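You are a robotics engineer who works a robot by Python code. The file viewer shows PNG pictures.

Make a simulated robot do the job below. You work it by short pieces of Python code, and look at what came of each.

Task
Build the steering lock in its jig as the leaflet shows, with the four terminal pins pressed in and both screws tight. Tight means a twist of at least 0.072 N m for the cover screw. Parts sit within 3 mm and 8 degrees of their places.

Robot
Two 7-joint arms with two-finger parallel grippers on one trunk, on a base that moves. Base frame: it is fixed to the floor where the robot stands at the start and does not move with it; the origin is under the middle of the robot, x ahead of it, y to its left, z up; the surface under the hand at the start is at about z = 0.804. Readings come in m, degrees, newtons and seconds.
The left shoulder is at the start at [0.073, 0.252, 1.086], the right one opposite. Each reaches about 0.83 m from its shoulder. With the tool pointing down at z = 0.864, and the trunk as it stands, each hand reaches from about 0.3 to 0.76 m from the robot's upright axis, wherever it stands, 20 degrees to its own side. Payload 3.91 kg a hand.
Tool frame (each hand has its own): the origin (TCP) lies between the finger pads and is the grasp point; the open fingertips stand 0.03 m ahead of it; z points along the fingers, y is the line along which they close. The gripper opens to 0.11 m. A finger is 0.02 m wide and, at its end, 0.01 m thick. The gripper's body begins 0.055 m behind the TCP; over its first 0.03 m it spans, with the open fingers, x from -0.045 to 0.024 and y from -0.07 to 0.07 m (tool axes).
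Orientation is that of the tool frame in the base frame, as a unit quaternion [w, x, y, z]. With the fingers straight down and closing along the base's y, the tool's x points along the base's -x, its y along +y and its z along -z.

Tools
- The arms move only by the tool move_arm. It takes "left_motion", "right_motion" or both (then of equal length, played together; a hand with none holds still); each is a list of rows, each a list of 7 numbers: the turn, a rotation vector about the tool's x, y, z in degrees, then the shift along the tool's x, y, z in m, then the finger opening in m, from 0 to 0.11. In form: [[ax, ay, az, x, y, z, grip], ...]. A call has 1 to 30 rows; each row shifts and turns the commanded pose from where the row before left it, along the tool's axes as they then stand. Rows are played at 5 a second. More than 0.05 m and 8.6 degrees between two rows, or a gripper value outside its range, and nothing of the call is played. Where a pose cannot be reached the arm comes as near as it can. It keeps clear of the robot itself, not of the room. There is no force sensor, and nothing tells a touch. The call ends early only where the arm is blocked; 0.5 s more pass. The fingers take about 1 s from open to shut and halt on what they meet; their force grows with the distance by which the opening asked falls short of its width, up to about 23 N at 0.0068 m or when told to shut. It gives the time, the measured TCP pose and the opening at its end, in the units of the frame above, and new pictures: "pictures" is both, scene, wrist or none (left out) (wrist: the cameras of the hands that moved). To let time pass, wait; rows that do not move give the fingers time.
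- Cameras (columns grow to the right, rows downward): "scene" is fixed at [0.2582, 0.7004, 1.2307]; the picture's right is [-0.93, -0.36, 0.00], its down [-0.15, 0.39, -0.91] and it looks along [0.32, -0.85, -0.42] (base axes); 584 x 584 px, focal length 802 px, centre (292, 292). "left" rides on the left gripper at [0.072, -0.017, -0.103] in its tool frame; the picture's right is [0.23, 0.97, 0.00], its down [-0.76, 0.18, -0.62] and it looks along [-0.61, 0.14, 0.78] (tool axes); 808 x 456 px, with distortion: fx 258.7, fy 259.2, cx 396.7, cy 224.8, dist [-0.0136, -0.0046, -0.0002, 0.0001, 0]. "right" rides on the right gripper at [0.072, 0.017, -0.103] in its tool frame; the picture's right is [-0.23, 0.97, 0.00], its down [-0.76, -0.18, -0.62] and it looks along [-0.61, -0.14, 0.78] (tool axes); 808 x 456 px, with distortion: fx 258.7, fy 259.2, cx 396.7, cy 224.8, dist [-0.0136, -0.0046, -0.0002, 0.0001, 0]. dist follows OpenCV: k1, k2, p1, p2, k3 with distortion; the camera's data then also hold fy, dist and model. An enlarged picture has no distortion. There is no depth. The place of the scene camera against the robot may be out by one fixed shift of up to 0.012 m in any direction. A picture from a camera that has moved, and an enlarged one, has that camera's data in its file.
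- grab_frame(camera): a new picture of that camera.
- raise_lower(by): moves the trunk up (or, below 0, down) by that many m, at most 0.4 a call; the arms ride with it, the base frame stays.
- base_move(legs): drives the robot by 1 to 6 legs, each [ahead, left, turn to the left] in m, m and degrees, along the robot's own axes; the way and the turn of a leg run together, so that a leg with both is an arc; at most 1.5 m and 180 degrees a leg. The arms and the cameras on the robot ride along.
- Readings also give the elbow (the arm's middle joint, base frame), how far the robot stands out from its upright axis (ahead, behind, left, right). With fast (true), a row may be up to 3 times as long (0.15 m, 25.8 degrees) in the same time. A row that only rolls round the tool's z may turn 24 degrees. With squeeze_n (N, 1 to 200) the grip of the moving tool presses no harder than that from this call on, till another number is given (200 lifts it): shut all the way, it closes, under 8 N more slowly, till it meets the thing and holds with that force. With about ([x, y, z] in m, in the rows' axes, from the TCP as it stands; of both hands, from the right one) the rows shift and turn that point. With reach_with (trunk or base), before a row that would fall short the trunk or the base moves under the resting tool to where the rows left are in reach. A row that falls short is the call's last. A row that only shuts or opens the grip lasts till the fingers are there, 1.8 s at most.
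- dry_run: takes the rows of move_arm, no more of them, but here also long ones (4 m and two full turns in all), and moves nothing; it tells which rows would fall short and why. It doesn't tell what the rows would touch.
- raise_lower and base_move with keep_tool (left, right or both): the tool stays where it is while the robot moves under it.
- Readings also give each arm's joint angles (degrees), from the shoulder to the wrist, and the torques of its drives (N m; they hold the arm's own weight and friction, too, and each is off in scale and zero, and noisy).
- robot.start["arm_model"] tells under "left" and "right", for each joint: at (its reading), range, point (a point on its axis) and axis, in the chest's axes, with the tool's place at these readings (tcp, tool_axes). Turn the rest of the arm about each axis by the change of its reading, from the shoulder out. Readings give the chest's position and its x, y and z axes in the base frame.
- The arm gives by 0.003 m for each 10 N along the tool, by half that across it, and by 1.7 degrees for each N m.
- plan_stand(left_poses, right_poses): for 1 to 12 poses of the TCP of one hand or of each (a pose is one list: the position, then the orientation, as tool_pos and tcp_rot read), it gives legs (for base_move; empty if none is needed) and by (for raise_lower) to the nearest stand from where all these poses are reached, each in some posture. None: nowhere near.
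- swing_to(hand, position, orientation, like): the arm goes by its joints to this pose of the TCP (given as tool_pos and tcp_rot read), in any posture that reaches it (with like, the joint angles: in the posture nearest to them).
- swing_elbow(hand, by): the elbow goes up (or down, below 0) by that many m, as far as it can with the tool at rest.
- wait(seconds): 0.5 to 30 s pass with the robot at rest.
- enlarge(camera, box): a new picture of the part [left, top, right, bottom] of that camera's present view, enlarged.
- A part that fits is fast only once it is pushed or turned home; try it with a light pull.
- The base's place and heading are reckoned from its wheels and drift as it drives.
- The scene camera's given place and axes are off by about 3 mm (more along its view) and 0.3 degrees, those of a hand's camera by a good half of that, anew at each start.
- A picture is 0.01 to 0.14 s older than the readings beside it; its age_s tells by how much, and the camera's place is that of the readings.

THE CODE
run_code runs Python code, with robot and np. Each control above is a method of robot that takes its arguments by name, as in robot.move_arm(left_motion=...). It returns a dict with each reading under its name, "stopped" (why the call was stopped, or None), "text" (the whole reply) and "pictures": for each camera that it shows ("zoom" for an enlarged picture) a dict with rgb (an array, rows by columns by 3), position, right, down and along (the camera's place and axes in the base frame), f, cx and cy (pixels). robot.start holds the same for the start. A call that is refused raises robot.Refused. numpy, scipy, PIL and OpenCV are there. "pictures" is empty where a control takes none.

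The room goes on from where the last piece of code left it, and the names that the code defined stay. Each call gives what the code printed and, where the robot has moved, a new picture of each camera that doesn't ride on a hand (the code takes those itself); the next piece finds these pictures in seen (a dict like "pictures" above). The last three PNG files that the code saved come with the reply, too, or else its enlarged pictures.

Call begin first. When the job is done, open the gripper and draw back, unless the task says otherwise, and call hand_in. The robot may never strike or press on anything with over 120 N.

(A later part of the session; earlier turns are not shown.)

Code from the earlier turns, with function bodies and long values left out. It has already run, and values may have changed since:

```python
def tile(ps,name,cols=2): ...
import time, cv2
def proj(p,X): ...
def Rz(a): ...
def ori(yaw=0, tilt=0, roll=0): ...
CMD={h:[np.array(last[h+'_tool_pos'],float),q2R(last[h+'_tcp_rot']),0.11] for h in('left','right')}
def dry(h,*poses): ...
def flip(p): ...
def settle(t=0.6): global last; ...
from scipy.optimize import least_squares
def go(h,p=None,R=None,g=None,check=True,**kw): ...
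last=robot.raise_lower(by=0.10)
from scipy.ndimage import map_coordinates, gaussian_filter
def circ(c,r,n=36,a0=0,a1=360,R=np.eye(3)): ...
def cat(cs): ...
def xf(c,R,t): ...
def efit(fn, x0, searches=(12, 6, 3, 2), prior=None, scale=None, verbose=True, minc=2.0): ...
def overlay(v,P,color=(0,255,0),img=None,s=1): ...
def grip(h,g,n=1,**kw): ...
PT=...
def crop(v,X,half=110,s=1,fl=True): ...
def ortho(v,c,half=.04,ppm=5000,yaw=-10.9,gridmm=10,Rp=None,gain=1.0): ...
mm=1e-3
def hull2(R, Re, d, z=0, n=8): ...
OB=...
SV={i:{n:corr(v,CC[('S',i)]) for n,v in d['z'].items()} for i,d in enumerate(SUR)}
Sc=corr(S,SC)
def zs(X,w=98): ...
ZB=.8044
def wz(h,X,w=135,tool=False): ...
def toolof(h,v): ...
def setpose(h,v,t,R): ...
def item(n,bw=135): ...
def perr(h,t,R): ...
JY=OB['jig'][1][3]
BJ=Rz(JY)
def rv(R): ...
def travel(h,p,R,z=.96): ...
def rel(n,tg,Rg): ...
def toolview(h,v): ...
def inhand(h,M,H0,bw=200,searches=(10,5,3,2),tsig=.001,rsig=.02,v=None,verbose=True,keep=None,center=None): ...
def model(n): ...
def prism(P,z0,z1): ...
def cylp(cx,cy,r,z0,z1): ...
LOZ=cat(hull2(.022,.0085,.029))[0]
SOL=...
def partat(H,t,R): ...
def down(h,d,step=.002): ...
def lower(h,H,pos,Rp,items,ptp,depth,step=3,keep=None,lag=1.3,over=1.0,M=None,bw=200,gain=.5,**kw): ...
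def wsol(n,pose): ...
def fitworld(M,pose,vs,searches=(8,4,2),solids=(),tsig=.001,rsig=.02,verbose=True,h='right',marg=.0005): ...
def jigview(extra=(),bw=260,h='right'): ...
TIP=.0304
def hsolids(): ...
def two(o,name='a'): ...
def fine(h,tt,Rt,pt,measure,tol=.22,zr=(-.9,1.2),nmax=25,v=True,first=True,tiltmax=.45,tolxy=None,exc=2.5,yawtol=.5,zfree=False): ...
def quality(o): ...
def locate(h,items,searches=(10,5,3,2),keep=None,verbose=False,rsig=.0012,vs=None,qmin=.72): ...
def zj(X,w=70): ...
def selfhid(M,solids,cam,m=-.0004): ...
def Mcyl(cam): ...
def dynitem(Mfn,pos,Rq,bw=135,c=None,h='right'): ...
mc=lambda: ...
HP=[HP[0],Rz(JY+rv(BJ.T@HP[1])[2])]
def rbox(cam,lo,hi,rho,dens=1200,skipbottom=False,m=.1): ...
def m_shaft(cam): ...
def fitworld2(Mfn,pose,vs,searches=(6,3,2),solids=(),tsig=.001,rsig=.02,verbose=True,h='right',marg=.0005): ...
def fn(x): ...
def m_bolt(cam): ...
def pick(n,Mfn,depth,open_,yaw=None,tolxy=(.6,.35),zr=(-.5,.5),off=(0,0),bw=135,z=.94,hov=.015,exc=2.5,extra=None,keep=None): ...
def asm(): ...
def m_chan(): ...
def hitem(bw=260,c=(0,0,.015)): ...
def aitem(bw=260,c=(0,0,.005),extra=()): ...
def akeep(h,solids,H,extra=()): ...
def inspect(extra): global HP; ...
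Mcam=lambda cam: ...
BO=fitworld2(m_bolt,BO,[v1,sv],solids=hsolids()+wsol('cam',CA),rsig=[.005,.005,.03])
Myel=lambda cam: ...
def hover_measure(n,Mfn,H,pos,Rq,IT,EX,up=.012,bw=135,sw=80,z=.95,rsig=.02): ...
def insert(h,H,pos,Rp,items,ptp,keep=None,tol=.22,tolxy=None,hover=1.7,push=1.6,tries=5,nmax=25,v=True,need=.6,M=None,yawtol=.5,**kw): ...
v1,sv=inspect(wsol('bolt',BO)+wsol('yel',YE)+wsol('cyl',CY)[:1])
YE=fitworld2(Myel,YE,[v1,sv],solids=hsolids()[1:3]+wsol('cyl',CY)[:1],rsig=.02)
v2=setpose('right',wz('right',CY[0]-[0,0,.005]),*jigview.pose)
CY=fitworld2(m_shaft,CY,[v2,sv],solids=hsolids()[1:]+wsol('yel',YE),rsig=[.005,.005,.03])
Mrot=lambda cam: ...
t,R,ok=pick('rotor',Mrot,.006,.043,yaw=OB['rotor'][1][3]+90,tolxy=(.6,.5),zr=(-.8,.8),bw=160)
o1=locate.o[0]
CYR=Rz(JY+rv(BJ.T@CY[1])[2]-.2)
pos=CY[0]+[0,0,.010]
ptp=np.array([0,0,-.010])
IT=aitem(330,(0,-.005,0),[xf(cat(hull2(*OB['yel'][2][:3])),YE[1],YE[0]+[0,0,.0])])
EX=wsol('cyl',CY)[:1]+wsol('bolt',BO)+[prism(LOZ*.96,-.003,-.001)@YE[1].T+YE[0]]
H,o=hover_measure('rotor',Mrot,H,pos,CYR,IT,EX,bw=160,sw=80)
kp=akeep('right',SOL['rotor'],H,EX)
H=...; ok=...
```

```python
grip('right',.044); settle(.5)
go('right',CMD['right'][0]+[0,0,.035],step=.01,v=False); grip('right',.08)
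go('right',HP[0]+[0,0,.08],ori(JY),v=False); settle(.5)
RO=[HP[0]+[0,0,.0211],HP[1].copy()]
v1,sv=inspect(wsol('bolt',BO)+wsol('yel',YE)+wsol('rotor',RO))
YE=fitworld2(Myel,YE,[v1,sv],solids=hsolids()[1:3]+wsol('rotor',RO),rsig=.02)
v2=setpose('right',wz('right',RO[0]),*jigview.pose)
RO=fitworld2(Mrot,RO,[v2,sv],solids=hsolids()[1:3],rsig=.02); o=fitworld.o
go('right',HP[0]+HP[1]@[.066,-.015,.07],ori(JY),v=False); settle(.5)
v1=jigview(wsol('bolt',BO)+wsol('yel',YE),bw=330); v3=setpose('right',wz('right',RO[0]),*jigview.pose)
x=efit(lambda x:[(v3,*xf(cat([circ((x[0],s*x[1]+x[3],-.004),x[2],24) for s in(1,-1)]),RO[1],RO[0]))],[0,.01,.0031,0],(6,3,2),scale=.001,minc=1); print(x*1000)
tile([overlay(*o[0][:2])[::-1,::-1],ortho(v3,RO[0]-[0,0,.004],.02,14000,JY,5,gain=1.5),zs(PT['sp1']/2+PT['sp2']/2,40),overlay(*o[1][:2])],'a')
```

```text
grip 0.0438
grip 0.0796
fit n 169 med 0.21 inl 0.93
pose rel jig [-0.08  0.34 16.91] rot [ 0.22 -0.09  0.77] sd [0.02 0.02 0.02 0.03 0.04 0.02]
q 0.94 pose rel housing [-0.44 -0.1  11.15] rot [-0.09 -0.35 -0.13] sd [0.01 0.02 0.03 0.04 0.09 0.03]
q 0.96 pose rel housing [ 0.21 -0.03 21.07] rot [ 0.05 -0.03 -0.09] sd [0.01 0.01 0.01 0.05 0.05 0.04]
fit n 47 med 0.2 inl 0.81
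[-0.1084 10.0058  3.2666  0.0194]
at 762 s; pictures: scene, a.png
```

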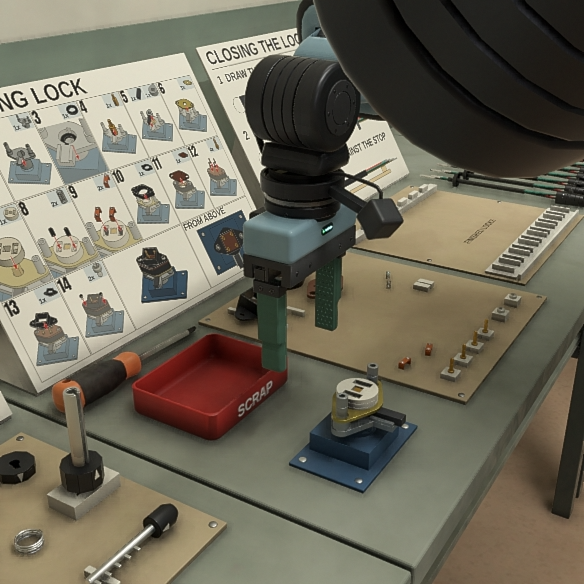

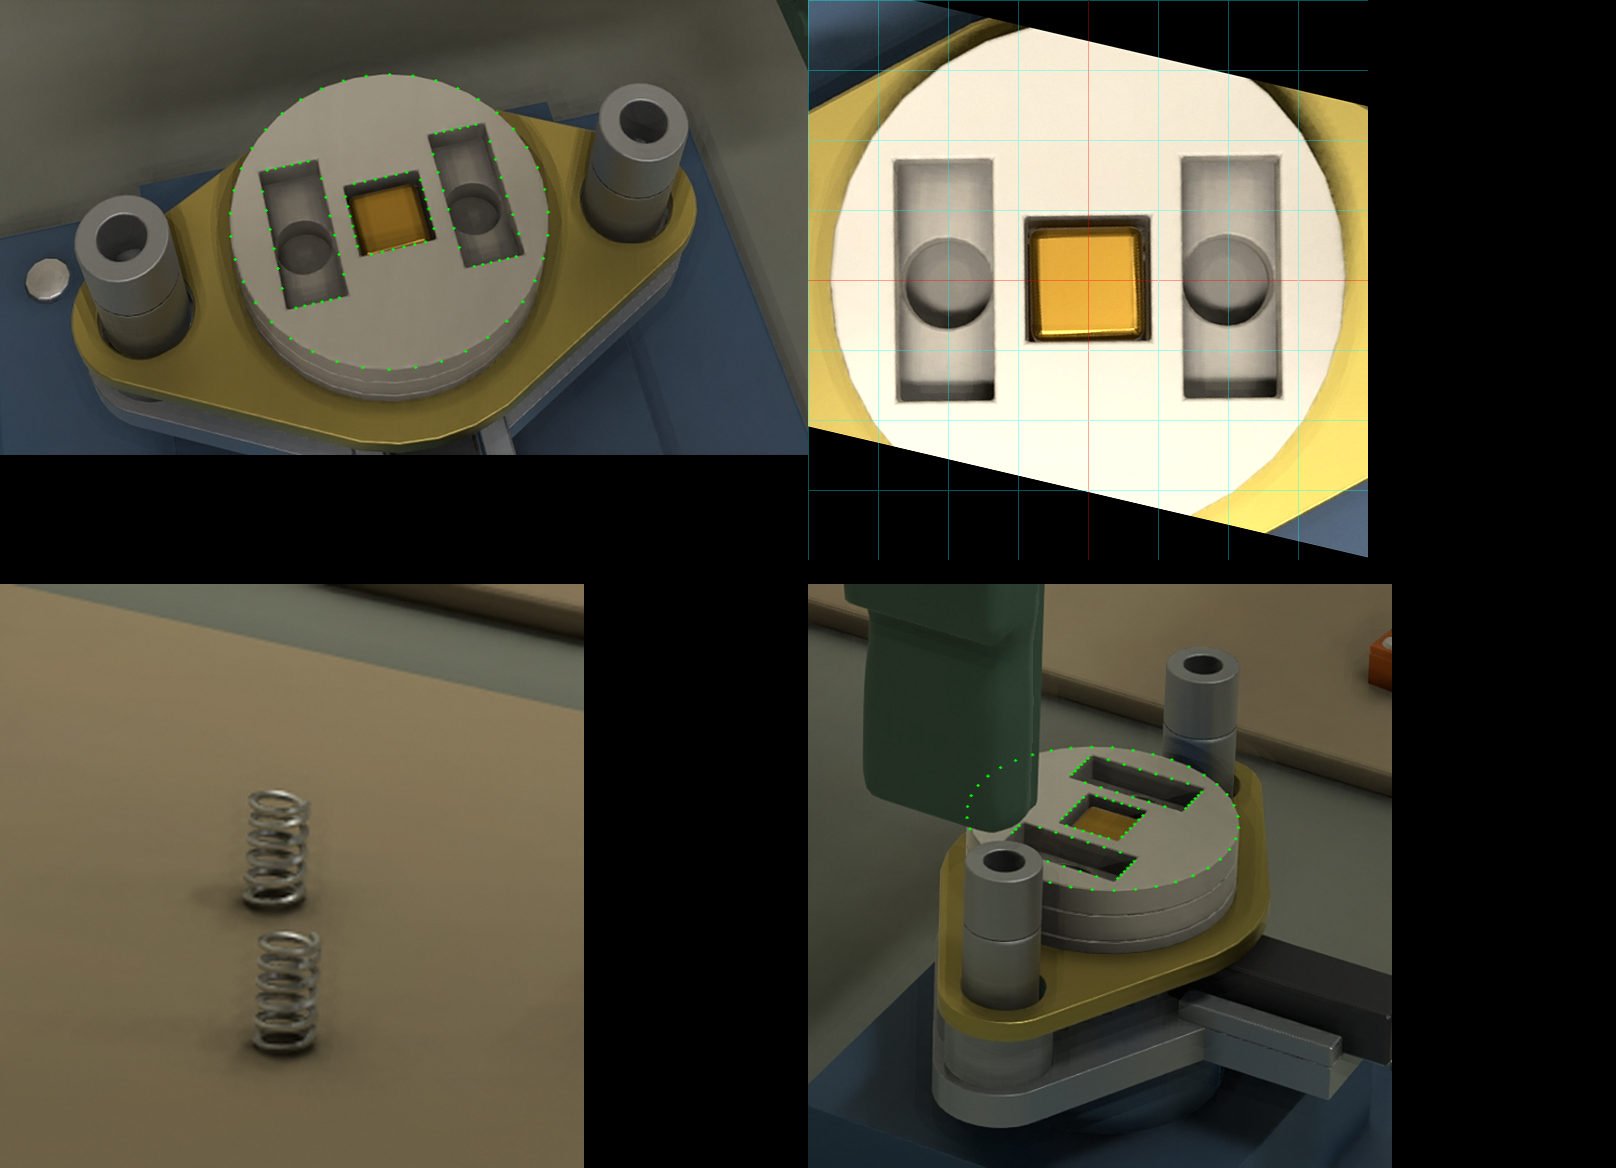

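```python
RO=[RO[0],Rz(JY+rv(BJ.T@RO[1])[2])]
def cylpts(c,r,hh,ax=np.array([0,0,1.])):
    ax=ax/np.linalg.norm(ax); a=np.cross(ax,[0,1,0.]); a/=np.linalg.norm(a); b=np.cross(ax,a); th=np.linspace(0,2*np.pi,40,endpoint=False)
    ring=r*(np.cos(th)[:,None]*a+np.sin(th)[:,None]*b)
    return np.vstack([c+ring,c+ring-ax*hh])
def springmask(v,c,r=.0027,hh=.010,grow=.0012,thr=.09):
    uv=proj(v,cylpts(c+[0,0,grow],r+grow,hh+2*grow)); m=np.zeros(v['rgb'].shape[:2],np.uint8)
    cv2.fillConvexPoly(m,cv2.convexHull(uv.astype(np.int32)),1)
    ringm=cv2.dilate(m,np.ones((9,9),np.uint8))-m
    im=gaussian_filter(v['rgb'].astype(float),(.8,.8,0)); ch=(im[...,2]+3)/(im[...,0]+3); L=im.mean(2)
    bg=np.median(ch[ringm>0]); bl=np.median(L[ringm>0])
    f=((ch-bg>thr)|(L>bl*1.18))&(m>0)
    f=cv2.morphologyEx(f.astype(np.uint8),cv2.MORPH_OPEN,np.ones((2,2),np.uint8))
    yy,xx=np.nonzero(f); return np.c_[xx,yy]+.0,f
TH=np.linspace(0,2*np.pi,24,endpoint=False); DIRS=np.c_[np.cos(TH),np.sin(TH)]
SP={}; ims=[]
svs=zs(PT['sp1']/2+PT['sp2']/2,98)
for n in('sp1','sp2'):
    c=np.r_[PT[n][:2],ZB+.01]; vs=[SV[i][n] for i in (3,5,6,7,8,9) if n in SV[i]]+[svs]
    for it in range(2):
        sup=[(springmask(v,c)[0]@DIRS.T).max(0) for v in vs]
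        def res(x): return np.concatenate([(proj(v,cylpts(x[:3],x[3],x[4]))@DIRS.T).max(0)-s for v,s in zip(vs,sup)])
        s=least_squares(res,np.r_[c,.0027,.01],loss='cauchy',f_scale=1.5,x_scale=.001); c=s.x[:3]
    print(n,s.x[:3],s.x[3:]*1000,np.median(abs(s.fun))); SP[n]=s.x[:3].copy()
    for v in vs: ims.append(crop(dict(v,rgb=overlay(v,cylpts(c,s.x[3],s.x[4])[::2])),c-[0,0,.005],55,2,fl=False))
tile(ims,'a',7)
```

```text
sp1 [ 0.4739 -0.2045  0.8143] [2.604  8.7966] 0.5822095714286313
sp2 [ 0.4825 -0.2337  0.8141] [2.5998 8.7561] 0.6546142465743401
at 762 s; pictures: a.png
```

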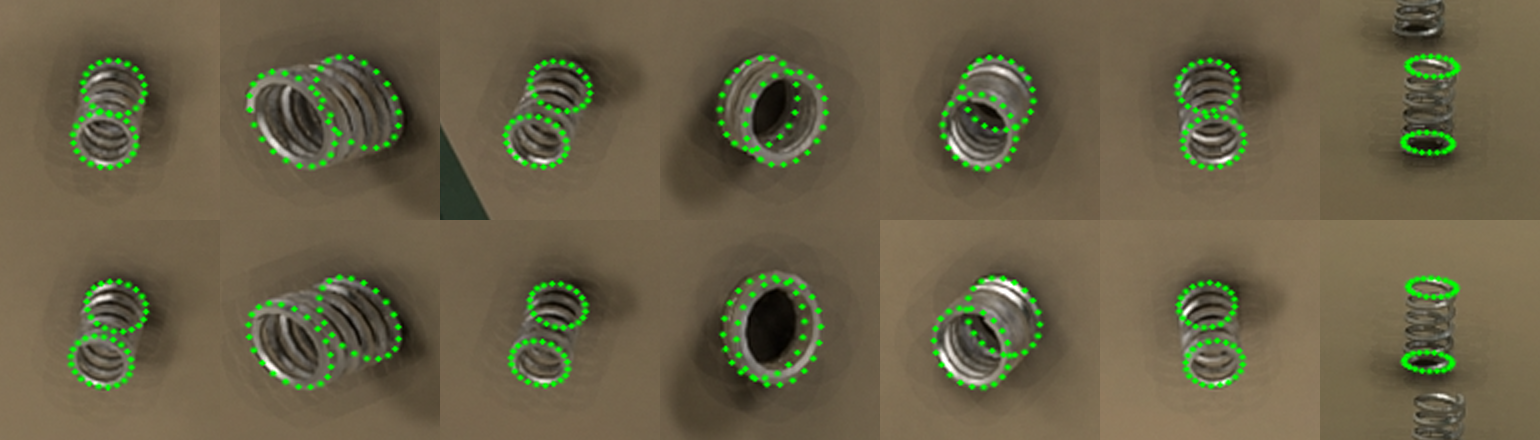

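```python
SR,SH=.0026,.0088
def springfit2(v,c,grow=.0015):
    pts,f=springmask(v,c,grow=grow)
    t,R=toolof('right',v); w=last['right_grip_width']
    sup=(pts@DIRS.T).max(0)
    s=least_squares(lambda x:(proj(v,cylpts(c+[x[0],x[1],0],SR,SH))@DIRS.T).max(0)-sup,np.zeros(2),loss='cauchy',f_scale=1.5,x_scale=.001)
    return np.r_[s.x,0],np.median(abs(s.fun))
def spring_measure(n,direct=True):
    def m():
        t,R=locate('right',[item('brown',200)]); o=locate.o[0]
        v=setpose('right',wz('right',SP[n]-[0,0,.004]),t,R)
        d,q=springfit2(v,SP[n]); spring_measure.o=[o,(v,cylpts(SP[n]+d,SR,SH)[::2],0)]; spring_measure.d=d; spring_measure.q=q
        return (t-d,R) if (direct and q<1.3 and np.linalg.norm(d)<.001) else (t,R)
    return m
def spring_approach(n,xoff):
    Rp=ori(JY+90); tt=np.r_[SP[n][:2],ZB+.0102-.0033+TIP]-Rp@[xoff,0,0]
    travel('right',tt+[0,0,.025],Rp,z=.94); grip('right',.016,squeeze_n=12); settle(.5)
    m=spring_measure(n)
    t,R,ok=fine('right',tt+[0,0,.012],Rp,(0,0,.03),m,tol=.8,zr=(-2,2)); print(spring_measure.d*1000,spring_measure.q,locate.q)
    t,R,ok=fine('right',tt,Rp,(0,0,.03),m,tolxy=(.6,.2),zr=(-.5,.5),nmax=30); print(spring_measure.d*1000,spring_measure.q,locate.q)
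    return t,R,ok
t,R,ok=spring_approach('sp1',.005)
two(spring_measure.o+[(zs(SP['sp1'],50),np.zeros((1,3)),0)])
```

```text
grip 0.0158
fine True iters 1 e [-0.19 -0.3   0.68] rot [-0.18 -0.07 -0.  ]
[-0.0051 -0.0681  0.    ] 0.9179233879531381 0.9655172413793104
fine True iters 2 e [-0.22 -0.32 -0.1 ] rot [-0.3   0.01 -0.08]
[-0.0789  0.1372  0.    ] 4.350176548657487 0.9629629629629629
at 775 s; pictures: scene, a.png
```

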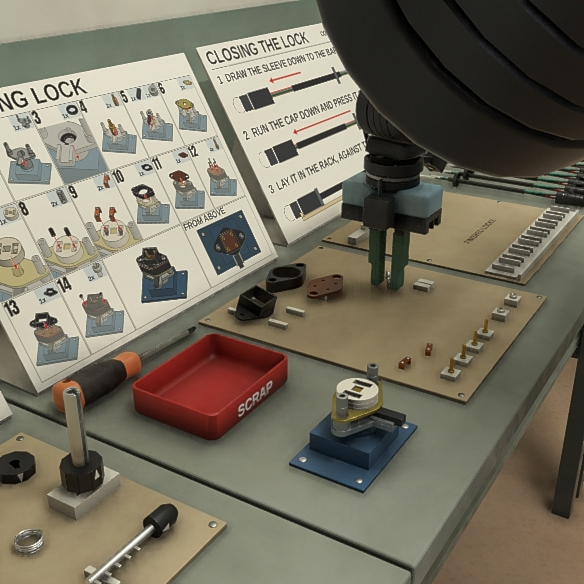

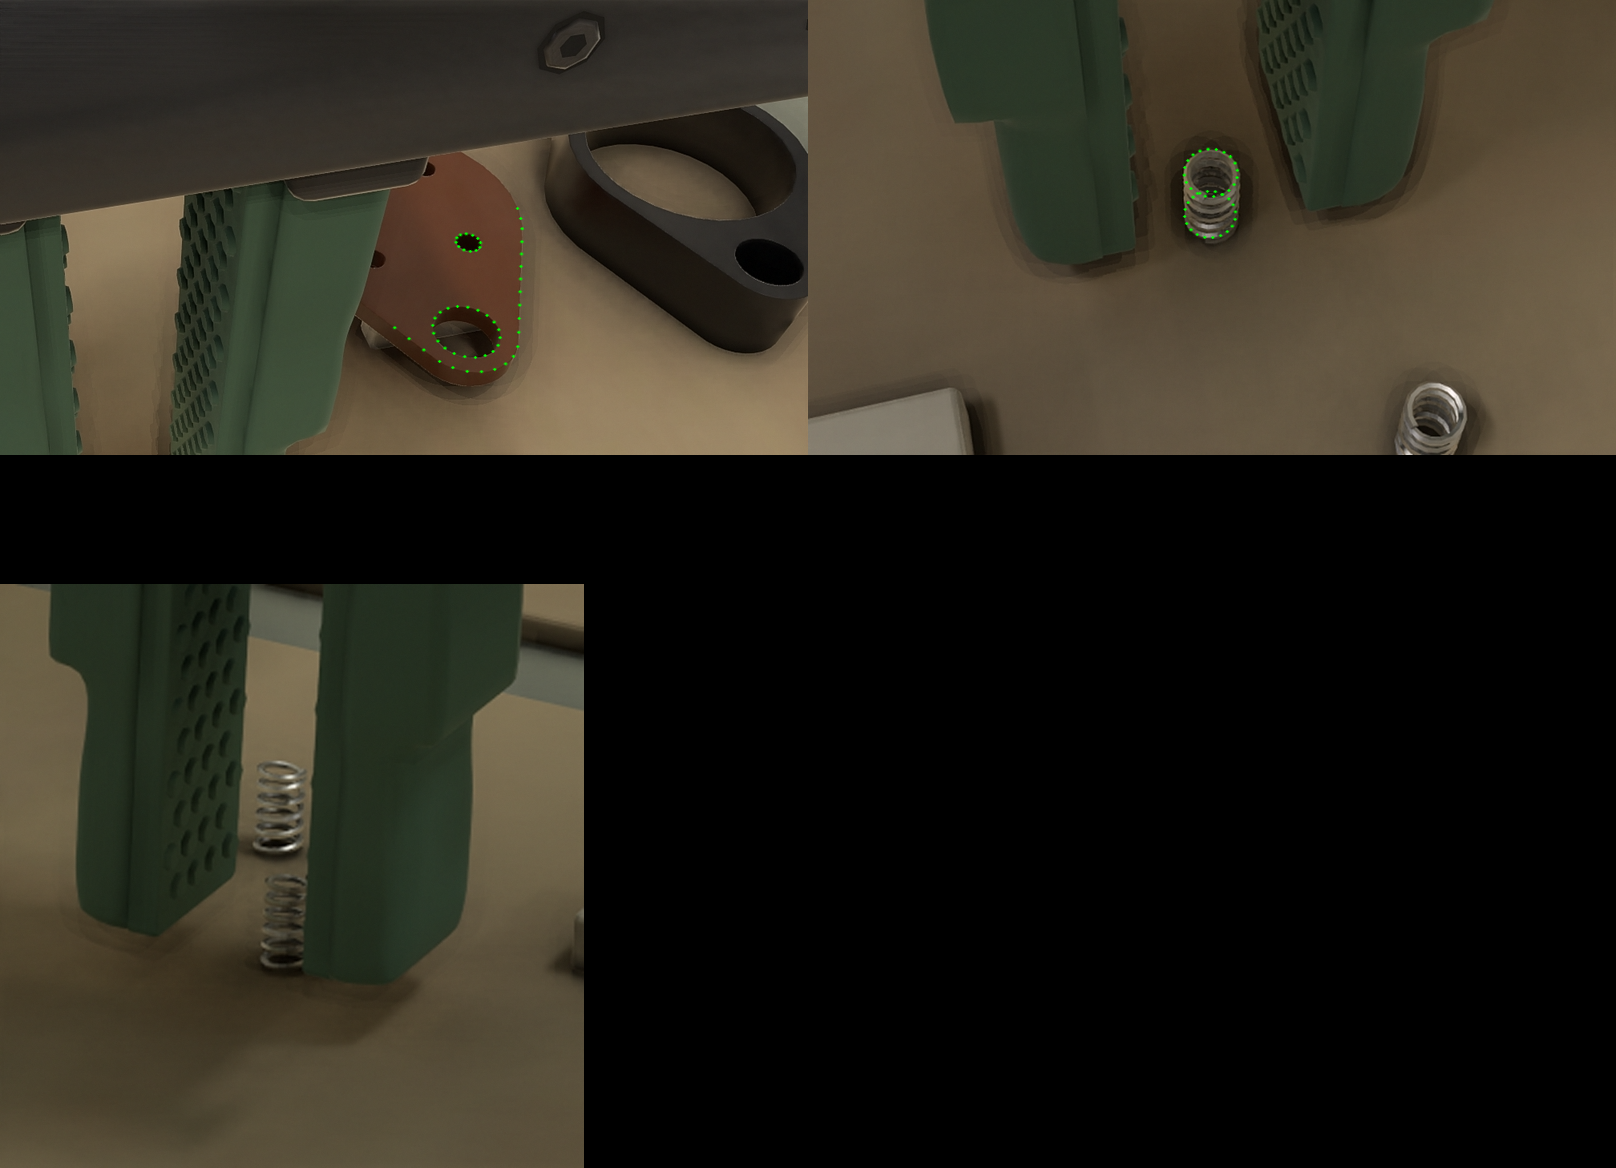

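```python
Hs=(R.T@(SP['sp1']-t),R.T@np.eye(3)); print(Hs[0]*1000)
grip('right',.009,squeeze_n=4); settle(.5)
grip('right',.0037); settle(1); print(last['right_grip_width'])
a=wz('right',Hs[0],135,tool=True); b=zs(SP['sp1'],50)
go('right',CMD['right'][0]+[0,0,.012],step=.004,v=False); settle(.5); print(last['right_grip_width'])
c=wz('right',Hs[0],135,tool=True); d=zs(SP['sp1']+[0,0,.01],50)
def sprpts(H): return cylpts(H[0],SR,SH,H[1][:,2])[::2]
tile([crop(dict(toolview('right',x),rgb=overlay(toolview('right',x),sprpts(Hs))),Hs[0],120,2.4) for x in (a,c)]+[b,d],'a')
```

```text
[ 4.6242 -0.0116 27.3495]
grip 0.0101
grip 0.0048
0.0049
0.0049
at 780 s; pictures: scene, a.png
```

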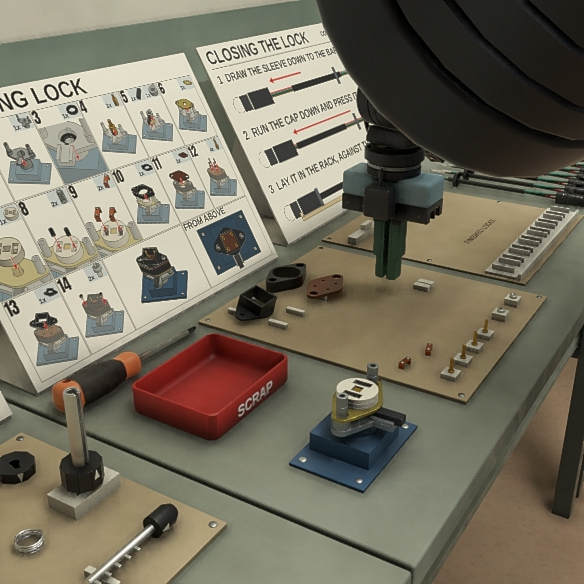

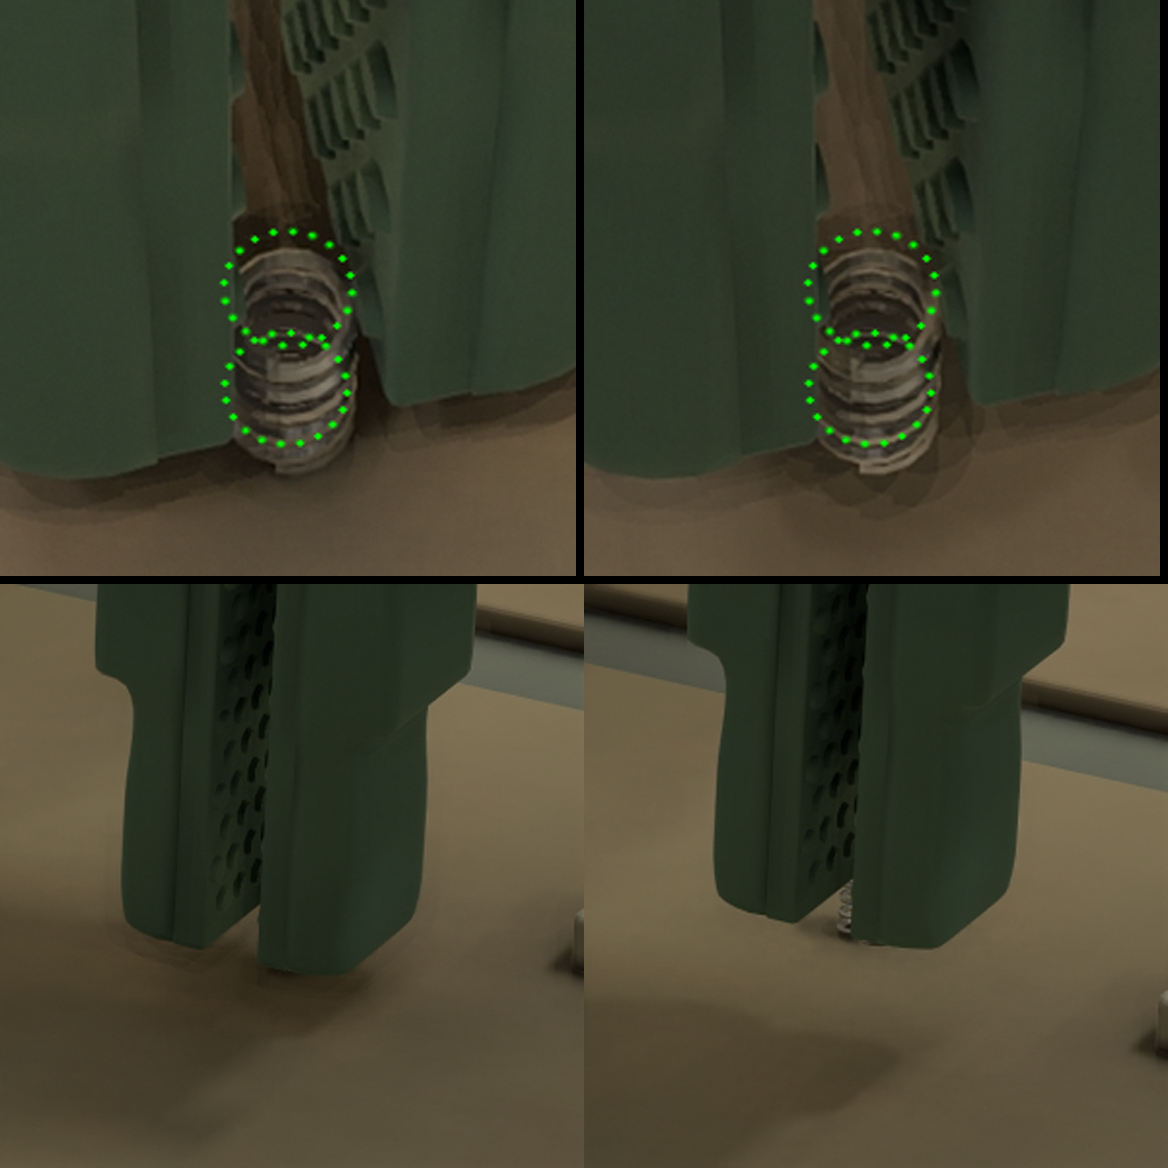

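```python
EX=wsol('bolt',BO)+[prism(LOZ*.96,-.003,-.001)@YE[1].T+YE[0],cylp(0,0,.0168,-.01,-.0015)@RO[1].T+RO[0]]
def full_items(bw=300,c=(0,0,.008)): return aitem(bw,c,[xf(cat(hull2(*OB['yel'][2][:3])),YE[1],YE[0]),xf(model('rotor'),RO[1],RO[0])])
IT=full_items(330,(0,0,0)); kp=akeep('right',[],None,EX)
def sidelook(H,hgt=.065,sw=98/3):
    p=HP[0]+[0,0,hgt+TIP]; d=Sc['position']-p; yaw=np.degrees(np.arctan2(d[1],d[0]))
    travel('right',p,ori(yaw),z=.94); settle(.5)
    t,R=locate('right',IT,keep=kp,verbose=True)
    wv=setpose('right',wz('right',H[0],135,tool=True),t,R); sv=zj(t+R@H[0]+[0,0,-.004],50)
    return t,R,wv,sv
def xzview(v,t,R,c,half=.009,ppm=32000,gain=1.6):
    # picture unwarped onto the tool's y-z plane through tool point c (up = -z)
    return ortho(v,t+R@c,half,ppm,gridmm=1,Rp=np.stack([-R[:,2],R[:,1],np.cross(-R[:,2],R[:,1])],1),gain=gain)
t,R,wv,sv=sidelook(Hs)
Hs=(np.array([.0054,.0001,.0274]),Hs[1])
def showspr(H,t,R,wv,sv,name='a',r=SR,hh=SH):
    pp_,Rq=partat(H,t,R); P=cylpts(pp_,r,hh,Rq[:,2])[::2]; ims=[]
    for v,half,s,fl in((wv,75,7.6,True),(sv,95,6,False)):
        u,w=proj(v,P.mean(0)); M=np.array([[s/2,0,half*s/2-u*s/2+.25*s-.5],[0,s/2,half*s/2-w*s/2+.25*s-.5]]); n=int(half*s)
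        im=np.clip(cv2.warpAffine(v['rgb'],M,(n,n),flags=cv2.INTER_CUBIC)*1.6,0,255).astype(np.uint8)
        for a,b in proj(v,P): cv2.circle(im,(int(((a-u)*s/2+n/2-.5)*16),int(((b-w)*s/2+n/2-.5)*16)),20,(255,0,0),-1,cv2.LINE_AA,4)
        ims.append(im[::-1,::-1] if fl else im)
    tile(ims,name)
showspr(Hs,t,R,wv,sv)
```

```text
locate q 0.85 n 266 shift [ 0.5 -0.8  0.5] sd [0.01 0.03 0.09]
at 784 s; pictures: scene, a.png
```

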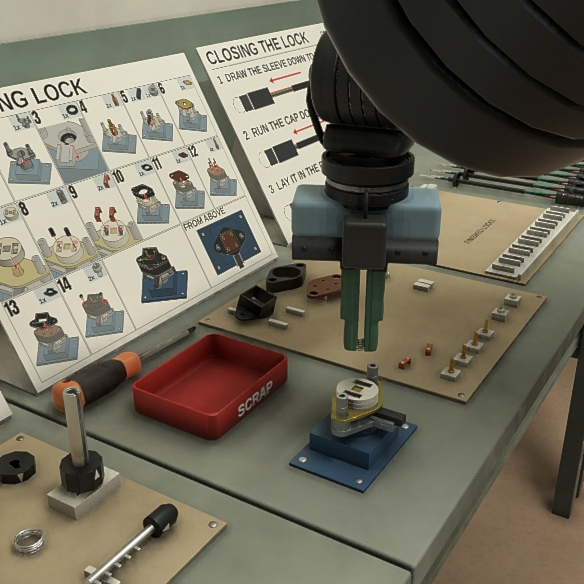

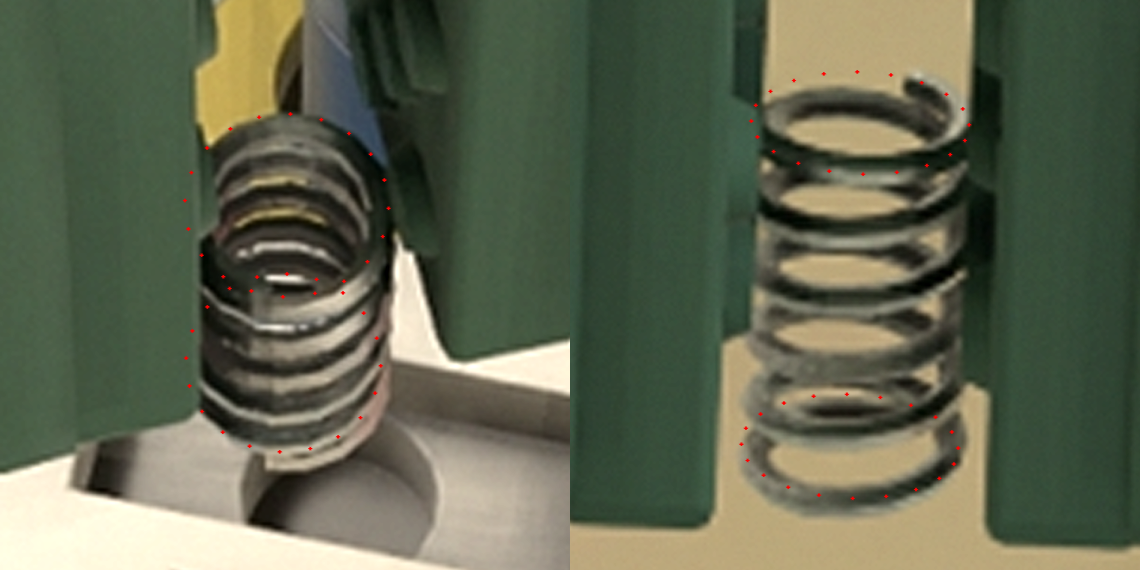

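```python
def dropin(H,pos,Rp,ptp,IT,kp,hover,final,tol=.25,tolfin=.3,tries=8,zwin=.8,tolxy=None,yawtol=.5):
    # part point ptp -> pos laterally; heights in mm relative to pos
    pt=H[0]+H[1]@np.array(ptp)
    for k in range(tries):
        tt=pos+[0,0,hover*mm]-Rp@pt
        t,R,ok=fine('right',tt,Rp,pt,lambda:locate('right',IT,keep=kp),tol=tol,zr=(-.7,1.2),nmax=25,yawtol=yawtol)
        if not ok: continue
        e=BJ.T@(t+R@pt-pos)*1000
        go('right',CMD['right'][0]+[0,0,(final-e[2])*mm],v=False); settle(.5)
        t,R=locate('right',IT,keep=kp); e=BJ.T@(t+R@pt-pos)*1000; print('  at',e.round(2),'q',round(locate.q,2))
        good=np.hypot(*e[:2])<tolfin if tolxy is None else (abs(e[0])<tolxy[0] and abs(e[1])<tolxy[1])
        if good and e[2]<final+zwin: return t,R,True
    return t,R,False
Hs=(np.array([.00545,.00005,.0274]),Hs[1]); Hs=(Hs[0],ori(JY+90).T)
hole=RO[0]+RO[1]@[0,-.01,0]; Rp=ori(JY+90)
IT=full_items(300,(0,-.004,.008))
go('right',hole+[0,0,.05]-Rp@[.00545,0,0],Rp,v=False)
ref=wv
t,R,ok=dropin(Hs,hole,Rp,(0,0,-.0096),IT,kp,1.5,-2.8); print(ok)
wv=setpose('right',wz('right',Hs[0],135,tool=True),t,R); sv=zj(hole,50)
showspr(Hs,t,R,wv,sv); two([locate.o[0]],'b')
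```

```text
fine True iters 4 e [ 0.14 -0.01 -0.51] rot [-0.16  0.2  -0.09]
  at [ 0.2   0.07 -2.72] q 0.82
True
at 793 s; pictures: scene, a.png, b.png
```

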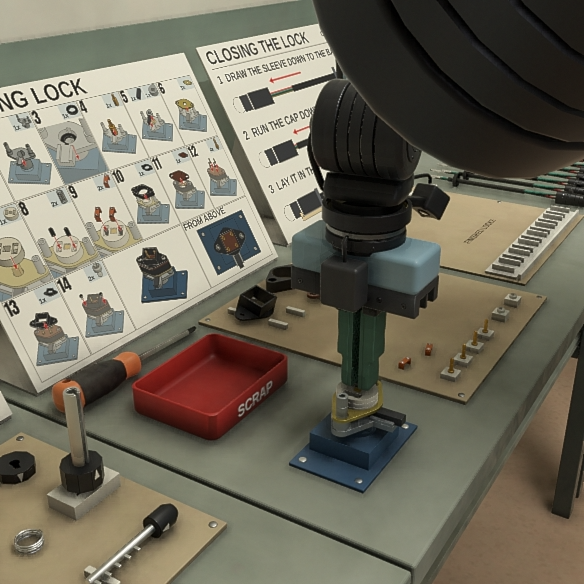

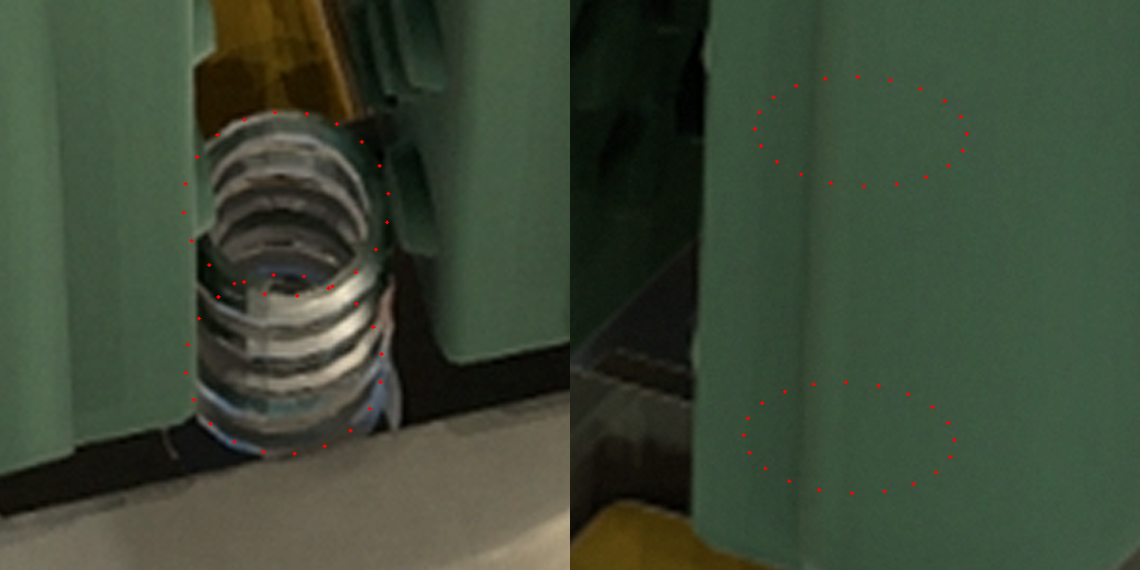

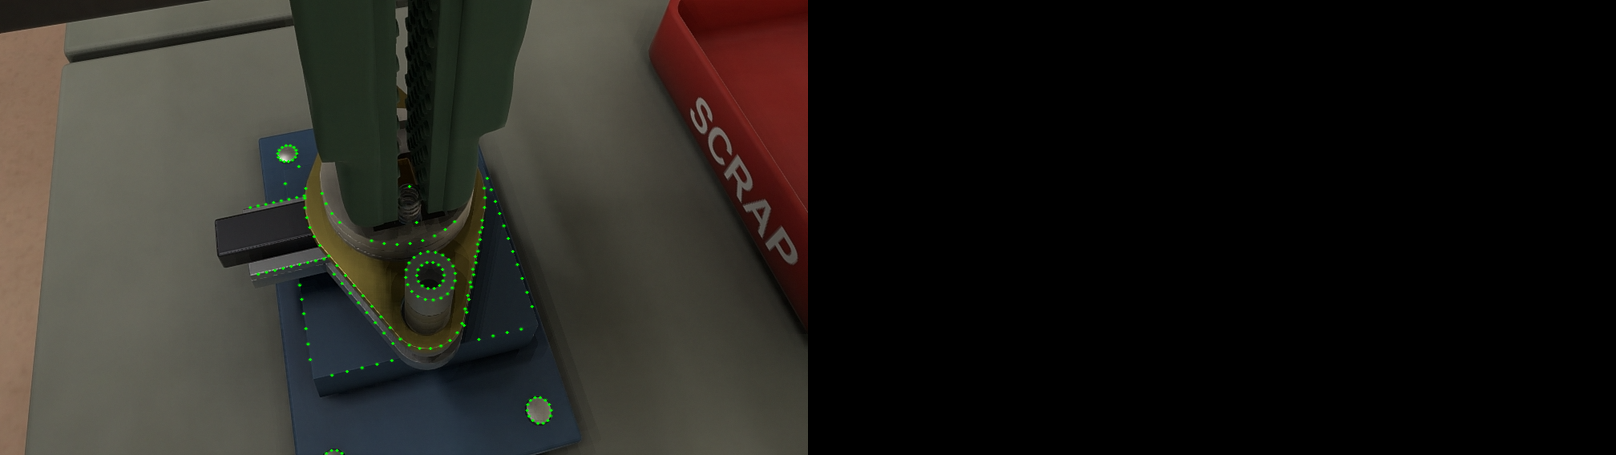

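```python
grip('right',.010,squeeze_n=10); settle(.5)
a=flip(wz('right',hole,135))
go('right',CMD['right'][0]+[0,0,.03],step=.01,v=False); settle(.5)
tile([a,zj(RO[0],50)],'a')
```

```text
grip 0.01
at 796 s; pictures: scene, a.png
```

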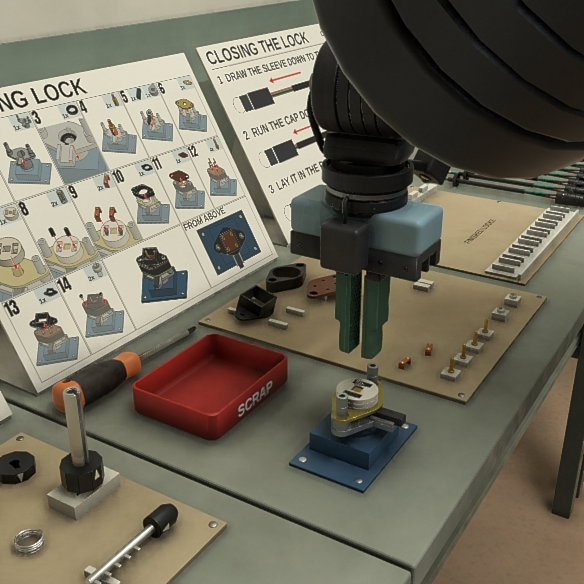

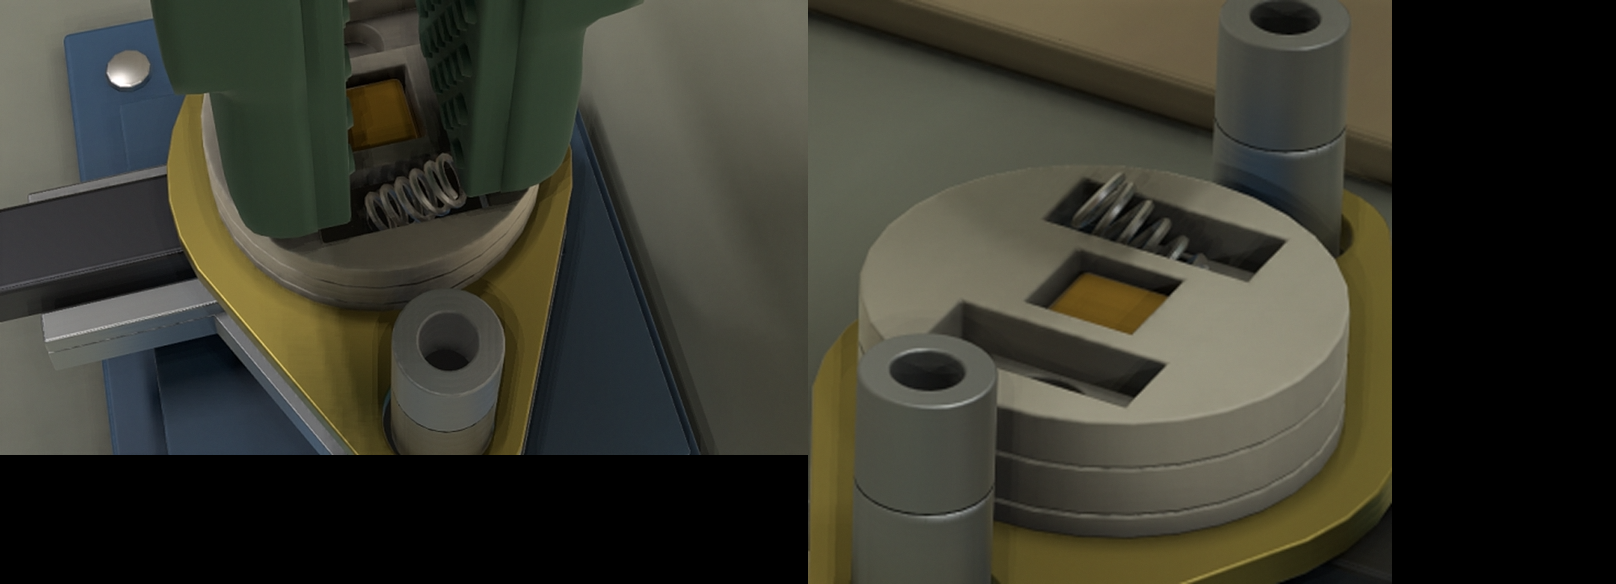

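```python
grip('right',.08,squeeze_n=20)
VS=[]
for p,o in (([.066,-.025,.07],(JY,0)),([0,-.01,.072],(JY+90,0))):
    go('right',HP[0]+HP[1]@p,ori(*o),v=False); settle(.5)
    t,R=locate('right',full_items(330,(0,0,0)),keep=kp,verbose=True); VS.append(setpose('right',wz('right',hole),t,R))
sv=zj(hole,50)
def vplane(v,c,Rq,half=.012,ppm=24000,gain=1.5,grid=2):
    # x-z plane of frame Rq through c: up=z, left=+x
    return ortho(v,c,half,ppm,gridmm=grid,Rp=np.stack([Rq[:,2],Rq[:,0],Rq[:,1]],1),gain=gain)
tile([ortho(VS[0],hole,.012,24000,JY+.7,2,gain=1.3),vplane(sv,hole,RO[1]),vplane(VS[1],hole,RO[1])],'a',3)
```

```text
grip 0.0801
  locate q 0.89 n 342 shift [-0.   0.1 -0. ] sd [0.01 0.01 0.06]
  locate q 0.84 n 357 shift [ 0.3  0.1 -0.3] sd [0.02 0.03 0.06]
at 804 s; pictures: scene, a.png
```

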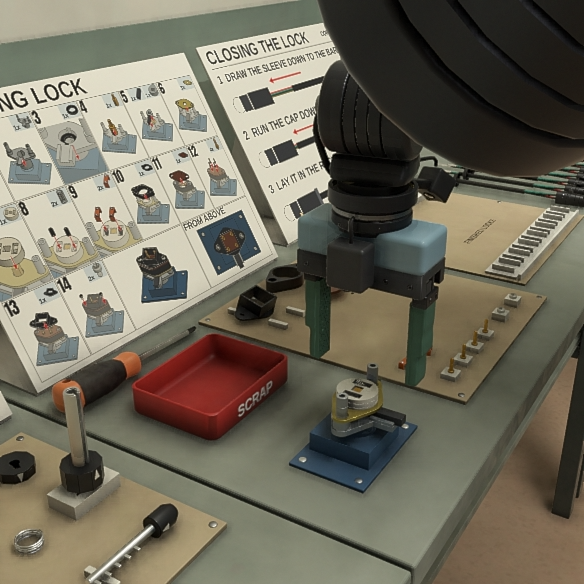

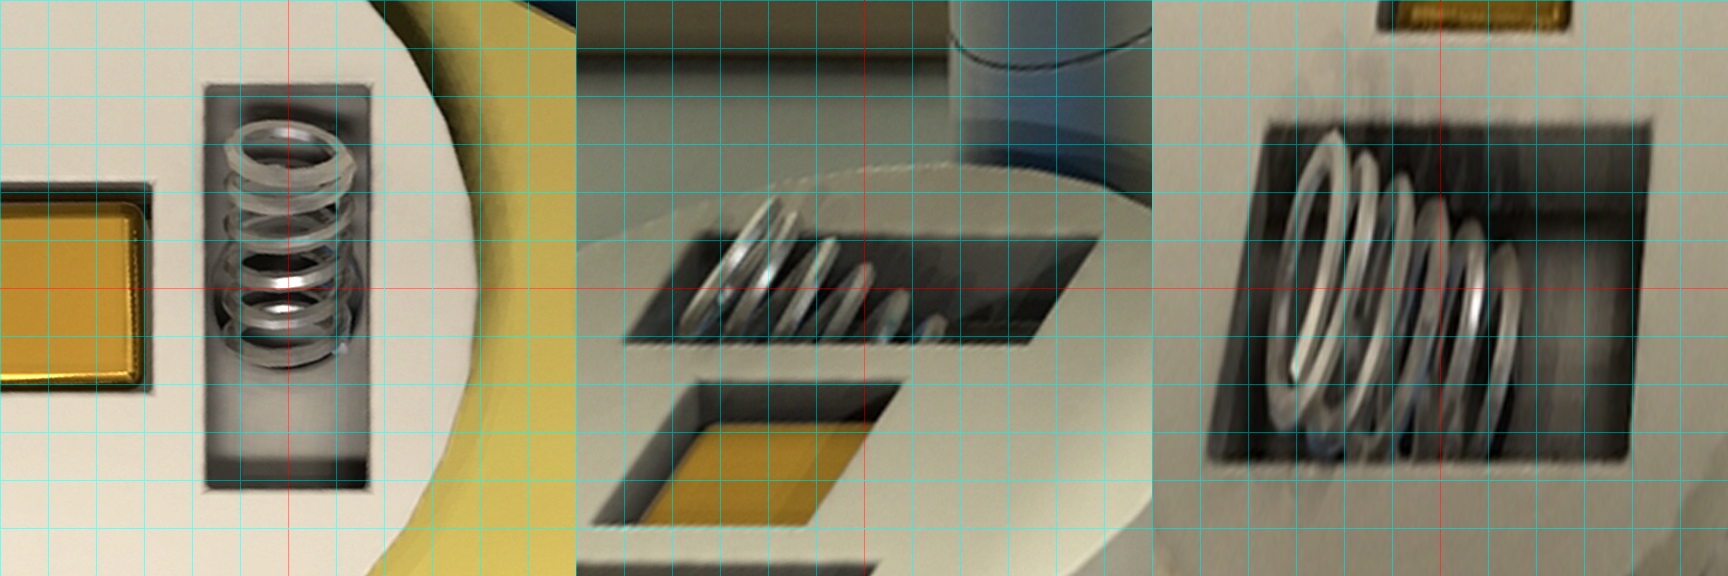

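```python
RY=JY+rv(BJ.T@RO[1])[2]
go('right',HP[0]+HP[1]@[.0137,-.01,.075],ori(RY),v=False)
c=hole+[0,0,.02]
r=dry('right',(c-ori(RY,59)@[.008,0,.03],ori(RY,59)))
grip('right',.008,squeeze_n=12); settle(.5)
IT=full_items(280,(0,0,.008)); Rp=ori(RY); tt=hole+RO[1]@[.0137,0,0]+[0,0,TIP]
m=lambda:locate('right',IT,keep=kp)
t,R,ok=fine('right',tt+[0,0,.0105],Rp,(0,0,.03),m,tol=.35,zr=(-.8,1.5)); print(locate.q)
tile([overlay(*locate.o[0][:2])[::-1,::-1],zj(hole,50)],'a')
```

```text
3 every row is in reach
grip 0.0077
fine True iters 5 e [0.05 0.22 0.73] rot [-0.06  0.23  0.23]
0.9315960912052117
at 817 s; pictures: scene, a.png
```

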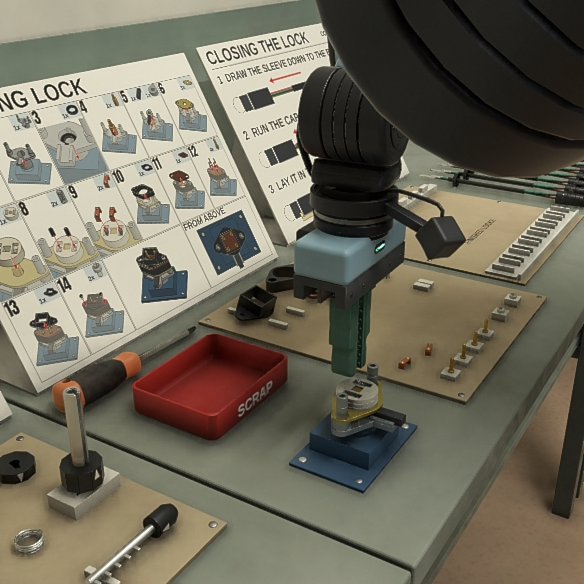

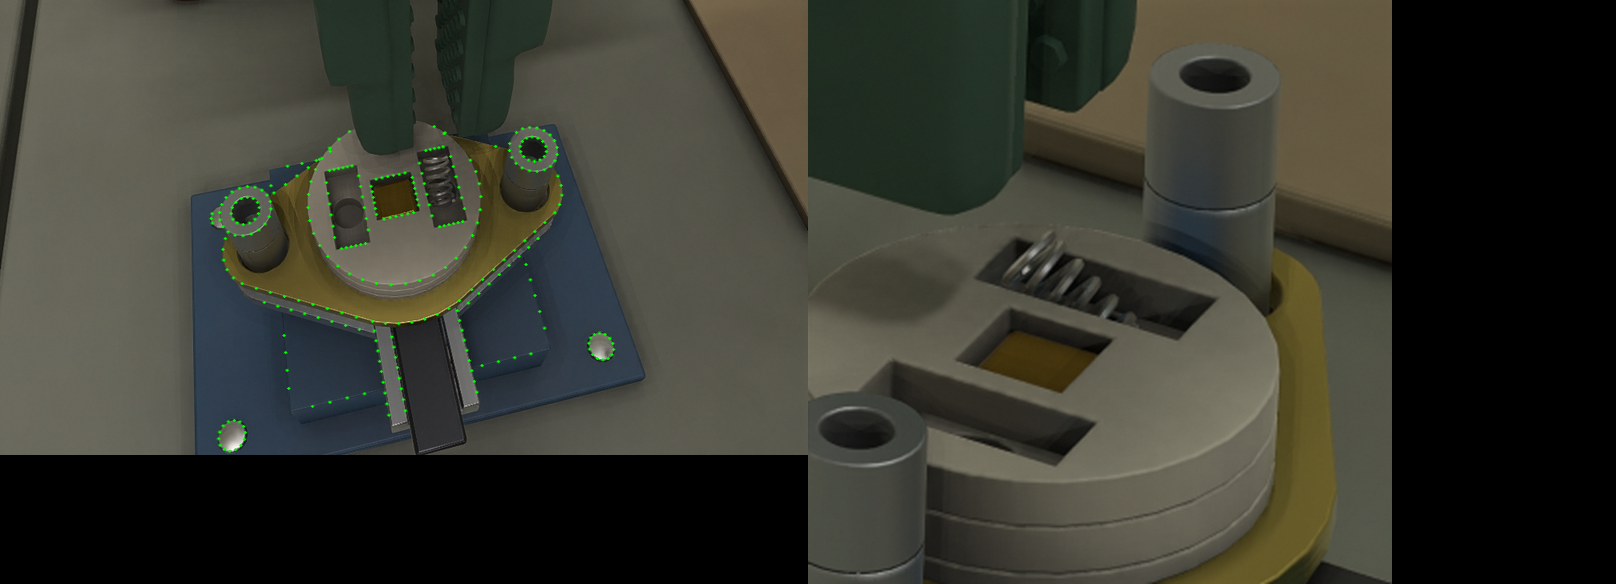

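```python
for d in (3.5,3.5):
    down('right',d); t,R=m(); e=RO[1].T@(t+R[:,2]*TIP-(tt-[0,0,TIP]))*1000; print(e.round(2),perr('right',t,R)[0])
t,R,ok=fine('right',tt,Rp,(0,0,.03),m,tolxy=(.45,.3),zr=(-.3,.25),nmax=25,exc=1.5); print(fine.log.round(2))
wv=setpose('right',wz('right',hole),t,R)
tile([overlay(*locate.o[0][:2])[::-1,::-1],flip(wv),zj(hole,50)],'a')
```

```text
[-0.17  0.25  9.2 ] [-1.05 -1.32 -0.88]
[0.43 0.59 5.43] [-0.4  -1.08 -1.15]
fine True iters 1 e [-0.37  0.23  0.2 ] rot [-0.06  0.25  0.2 ]
[[ 0.6  -0.87  1.04]
 [-0.37  0.23  0.2 ]]
at 822 s; pictures: scene, a.png
```

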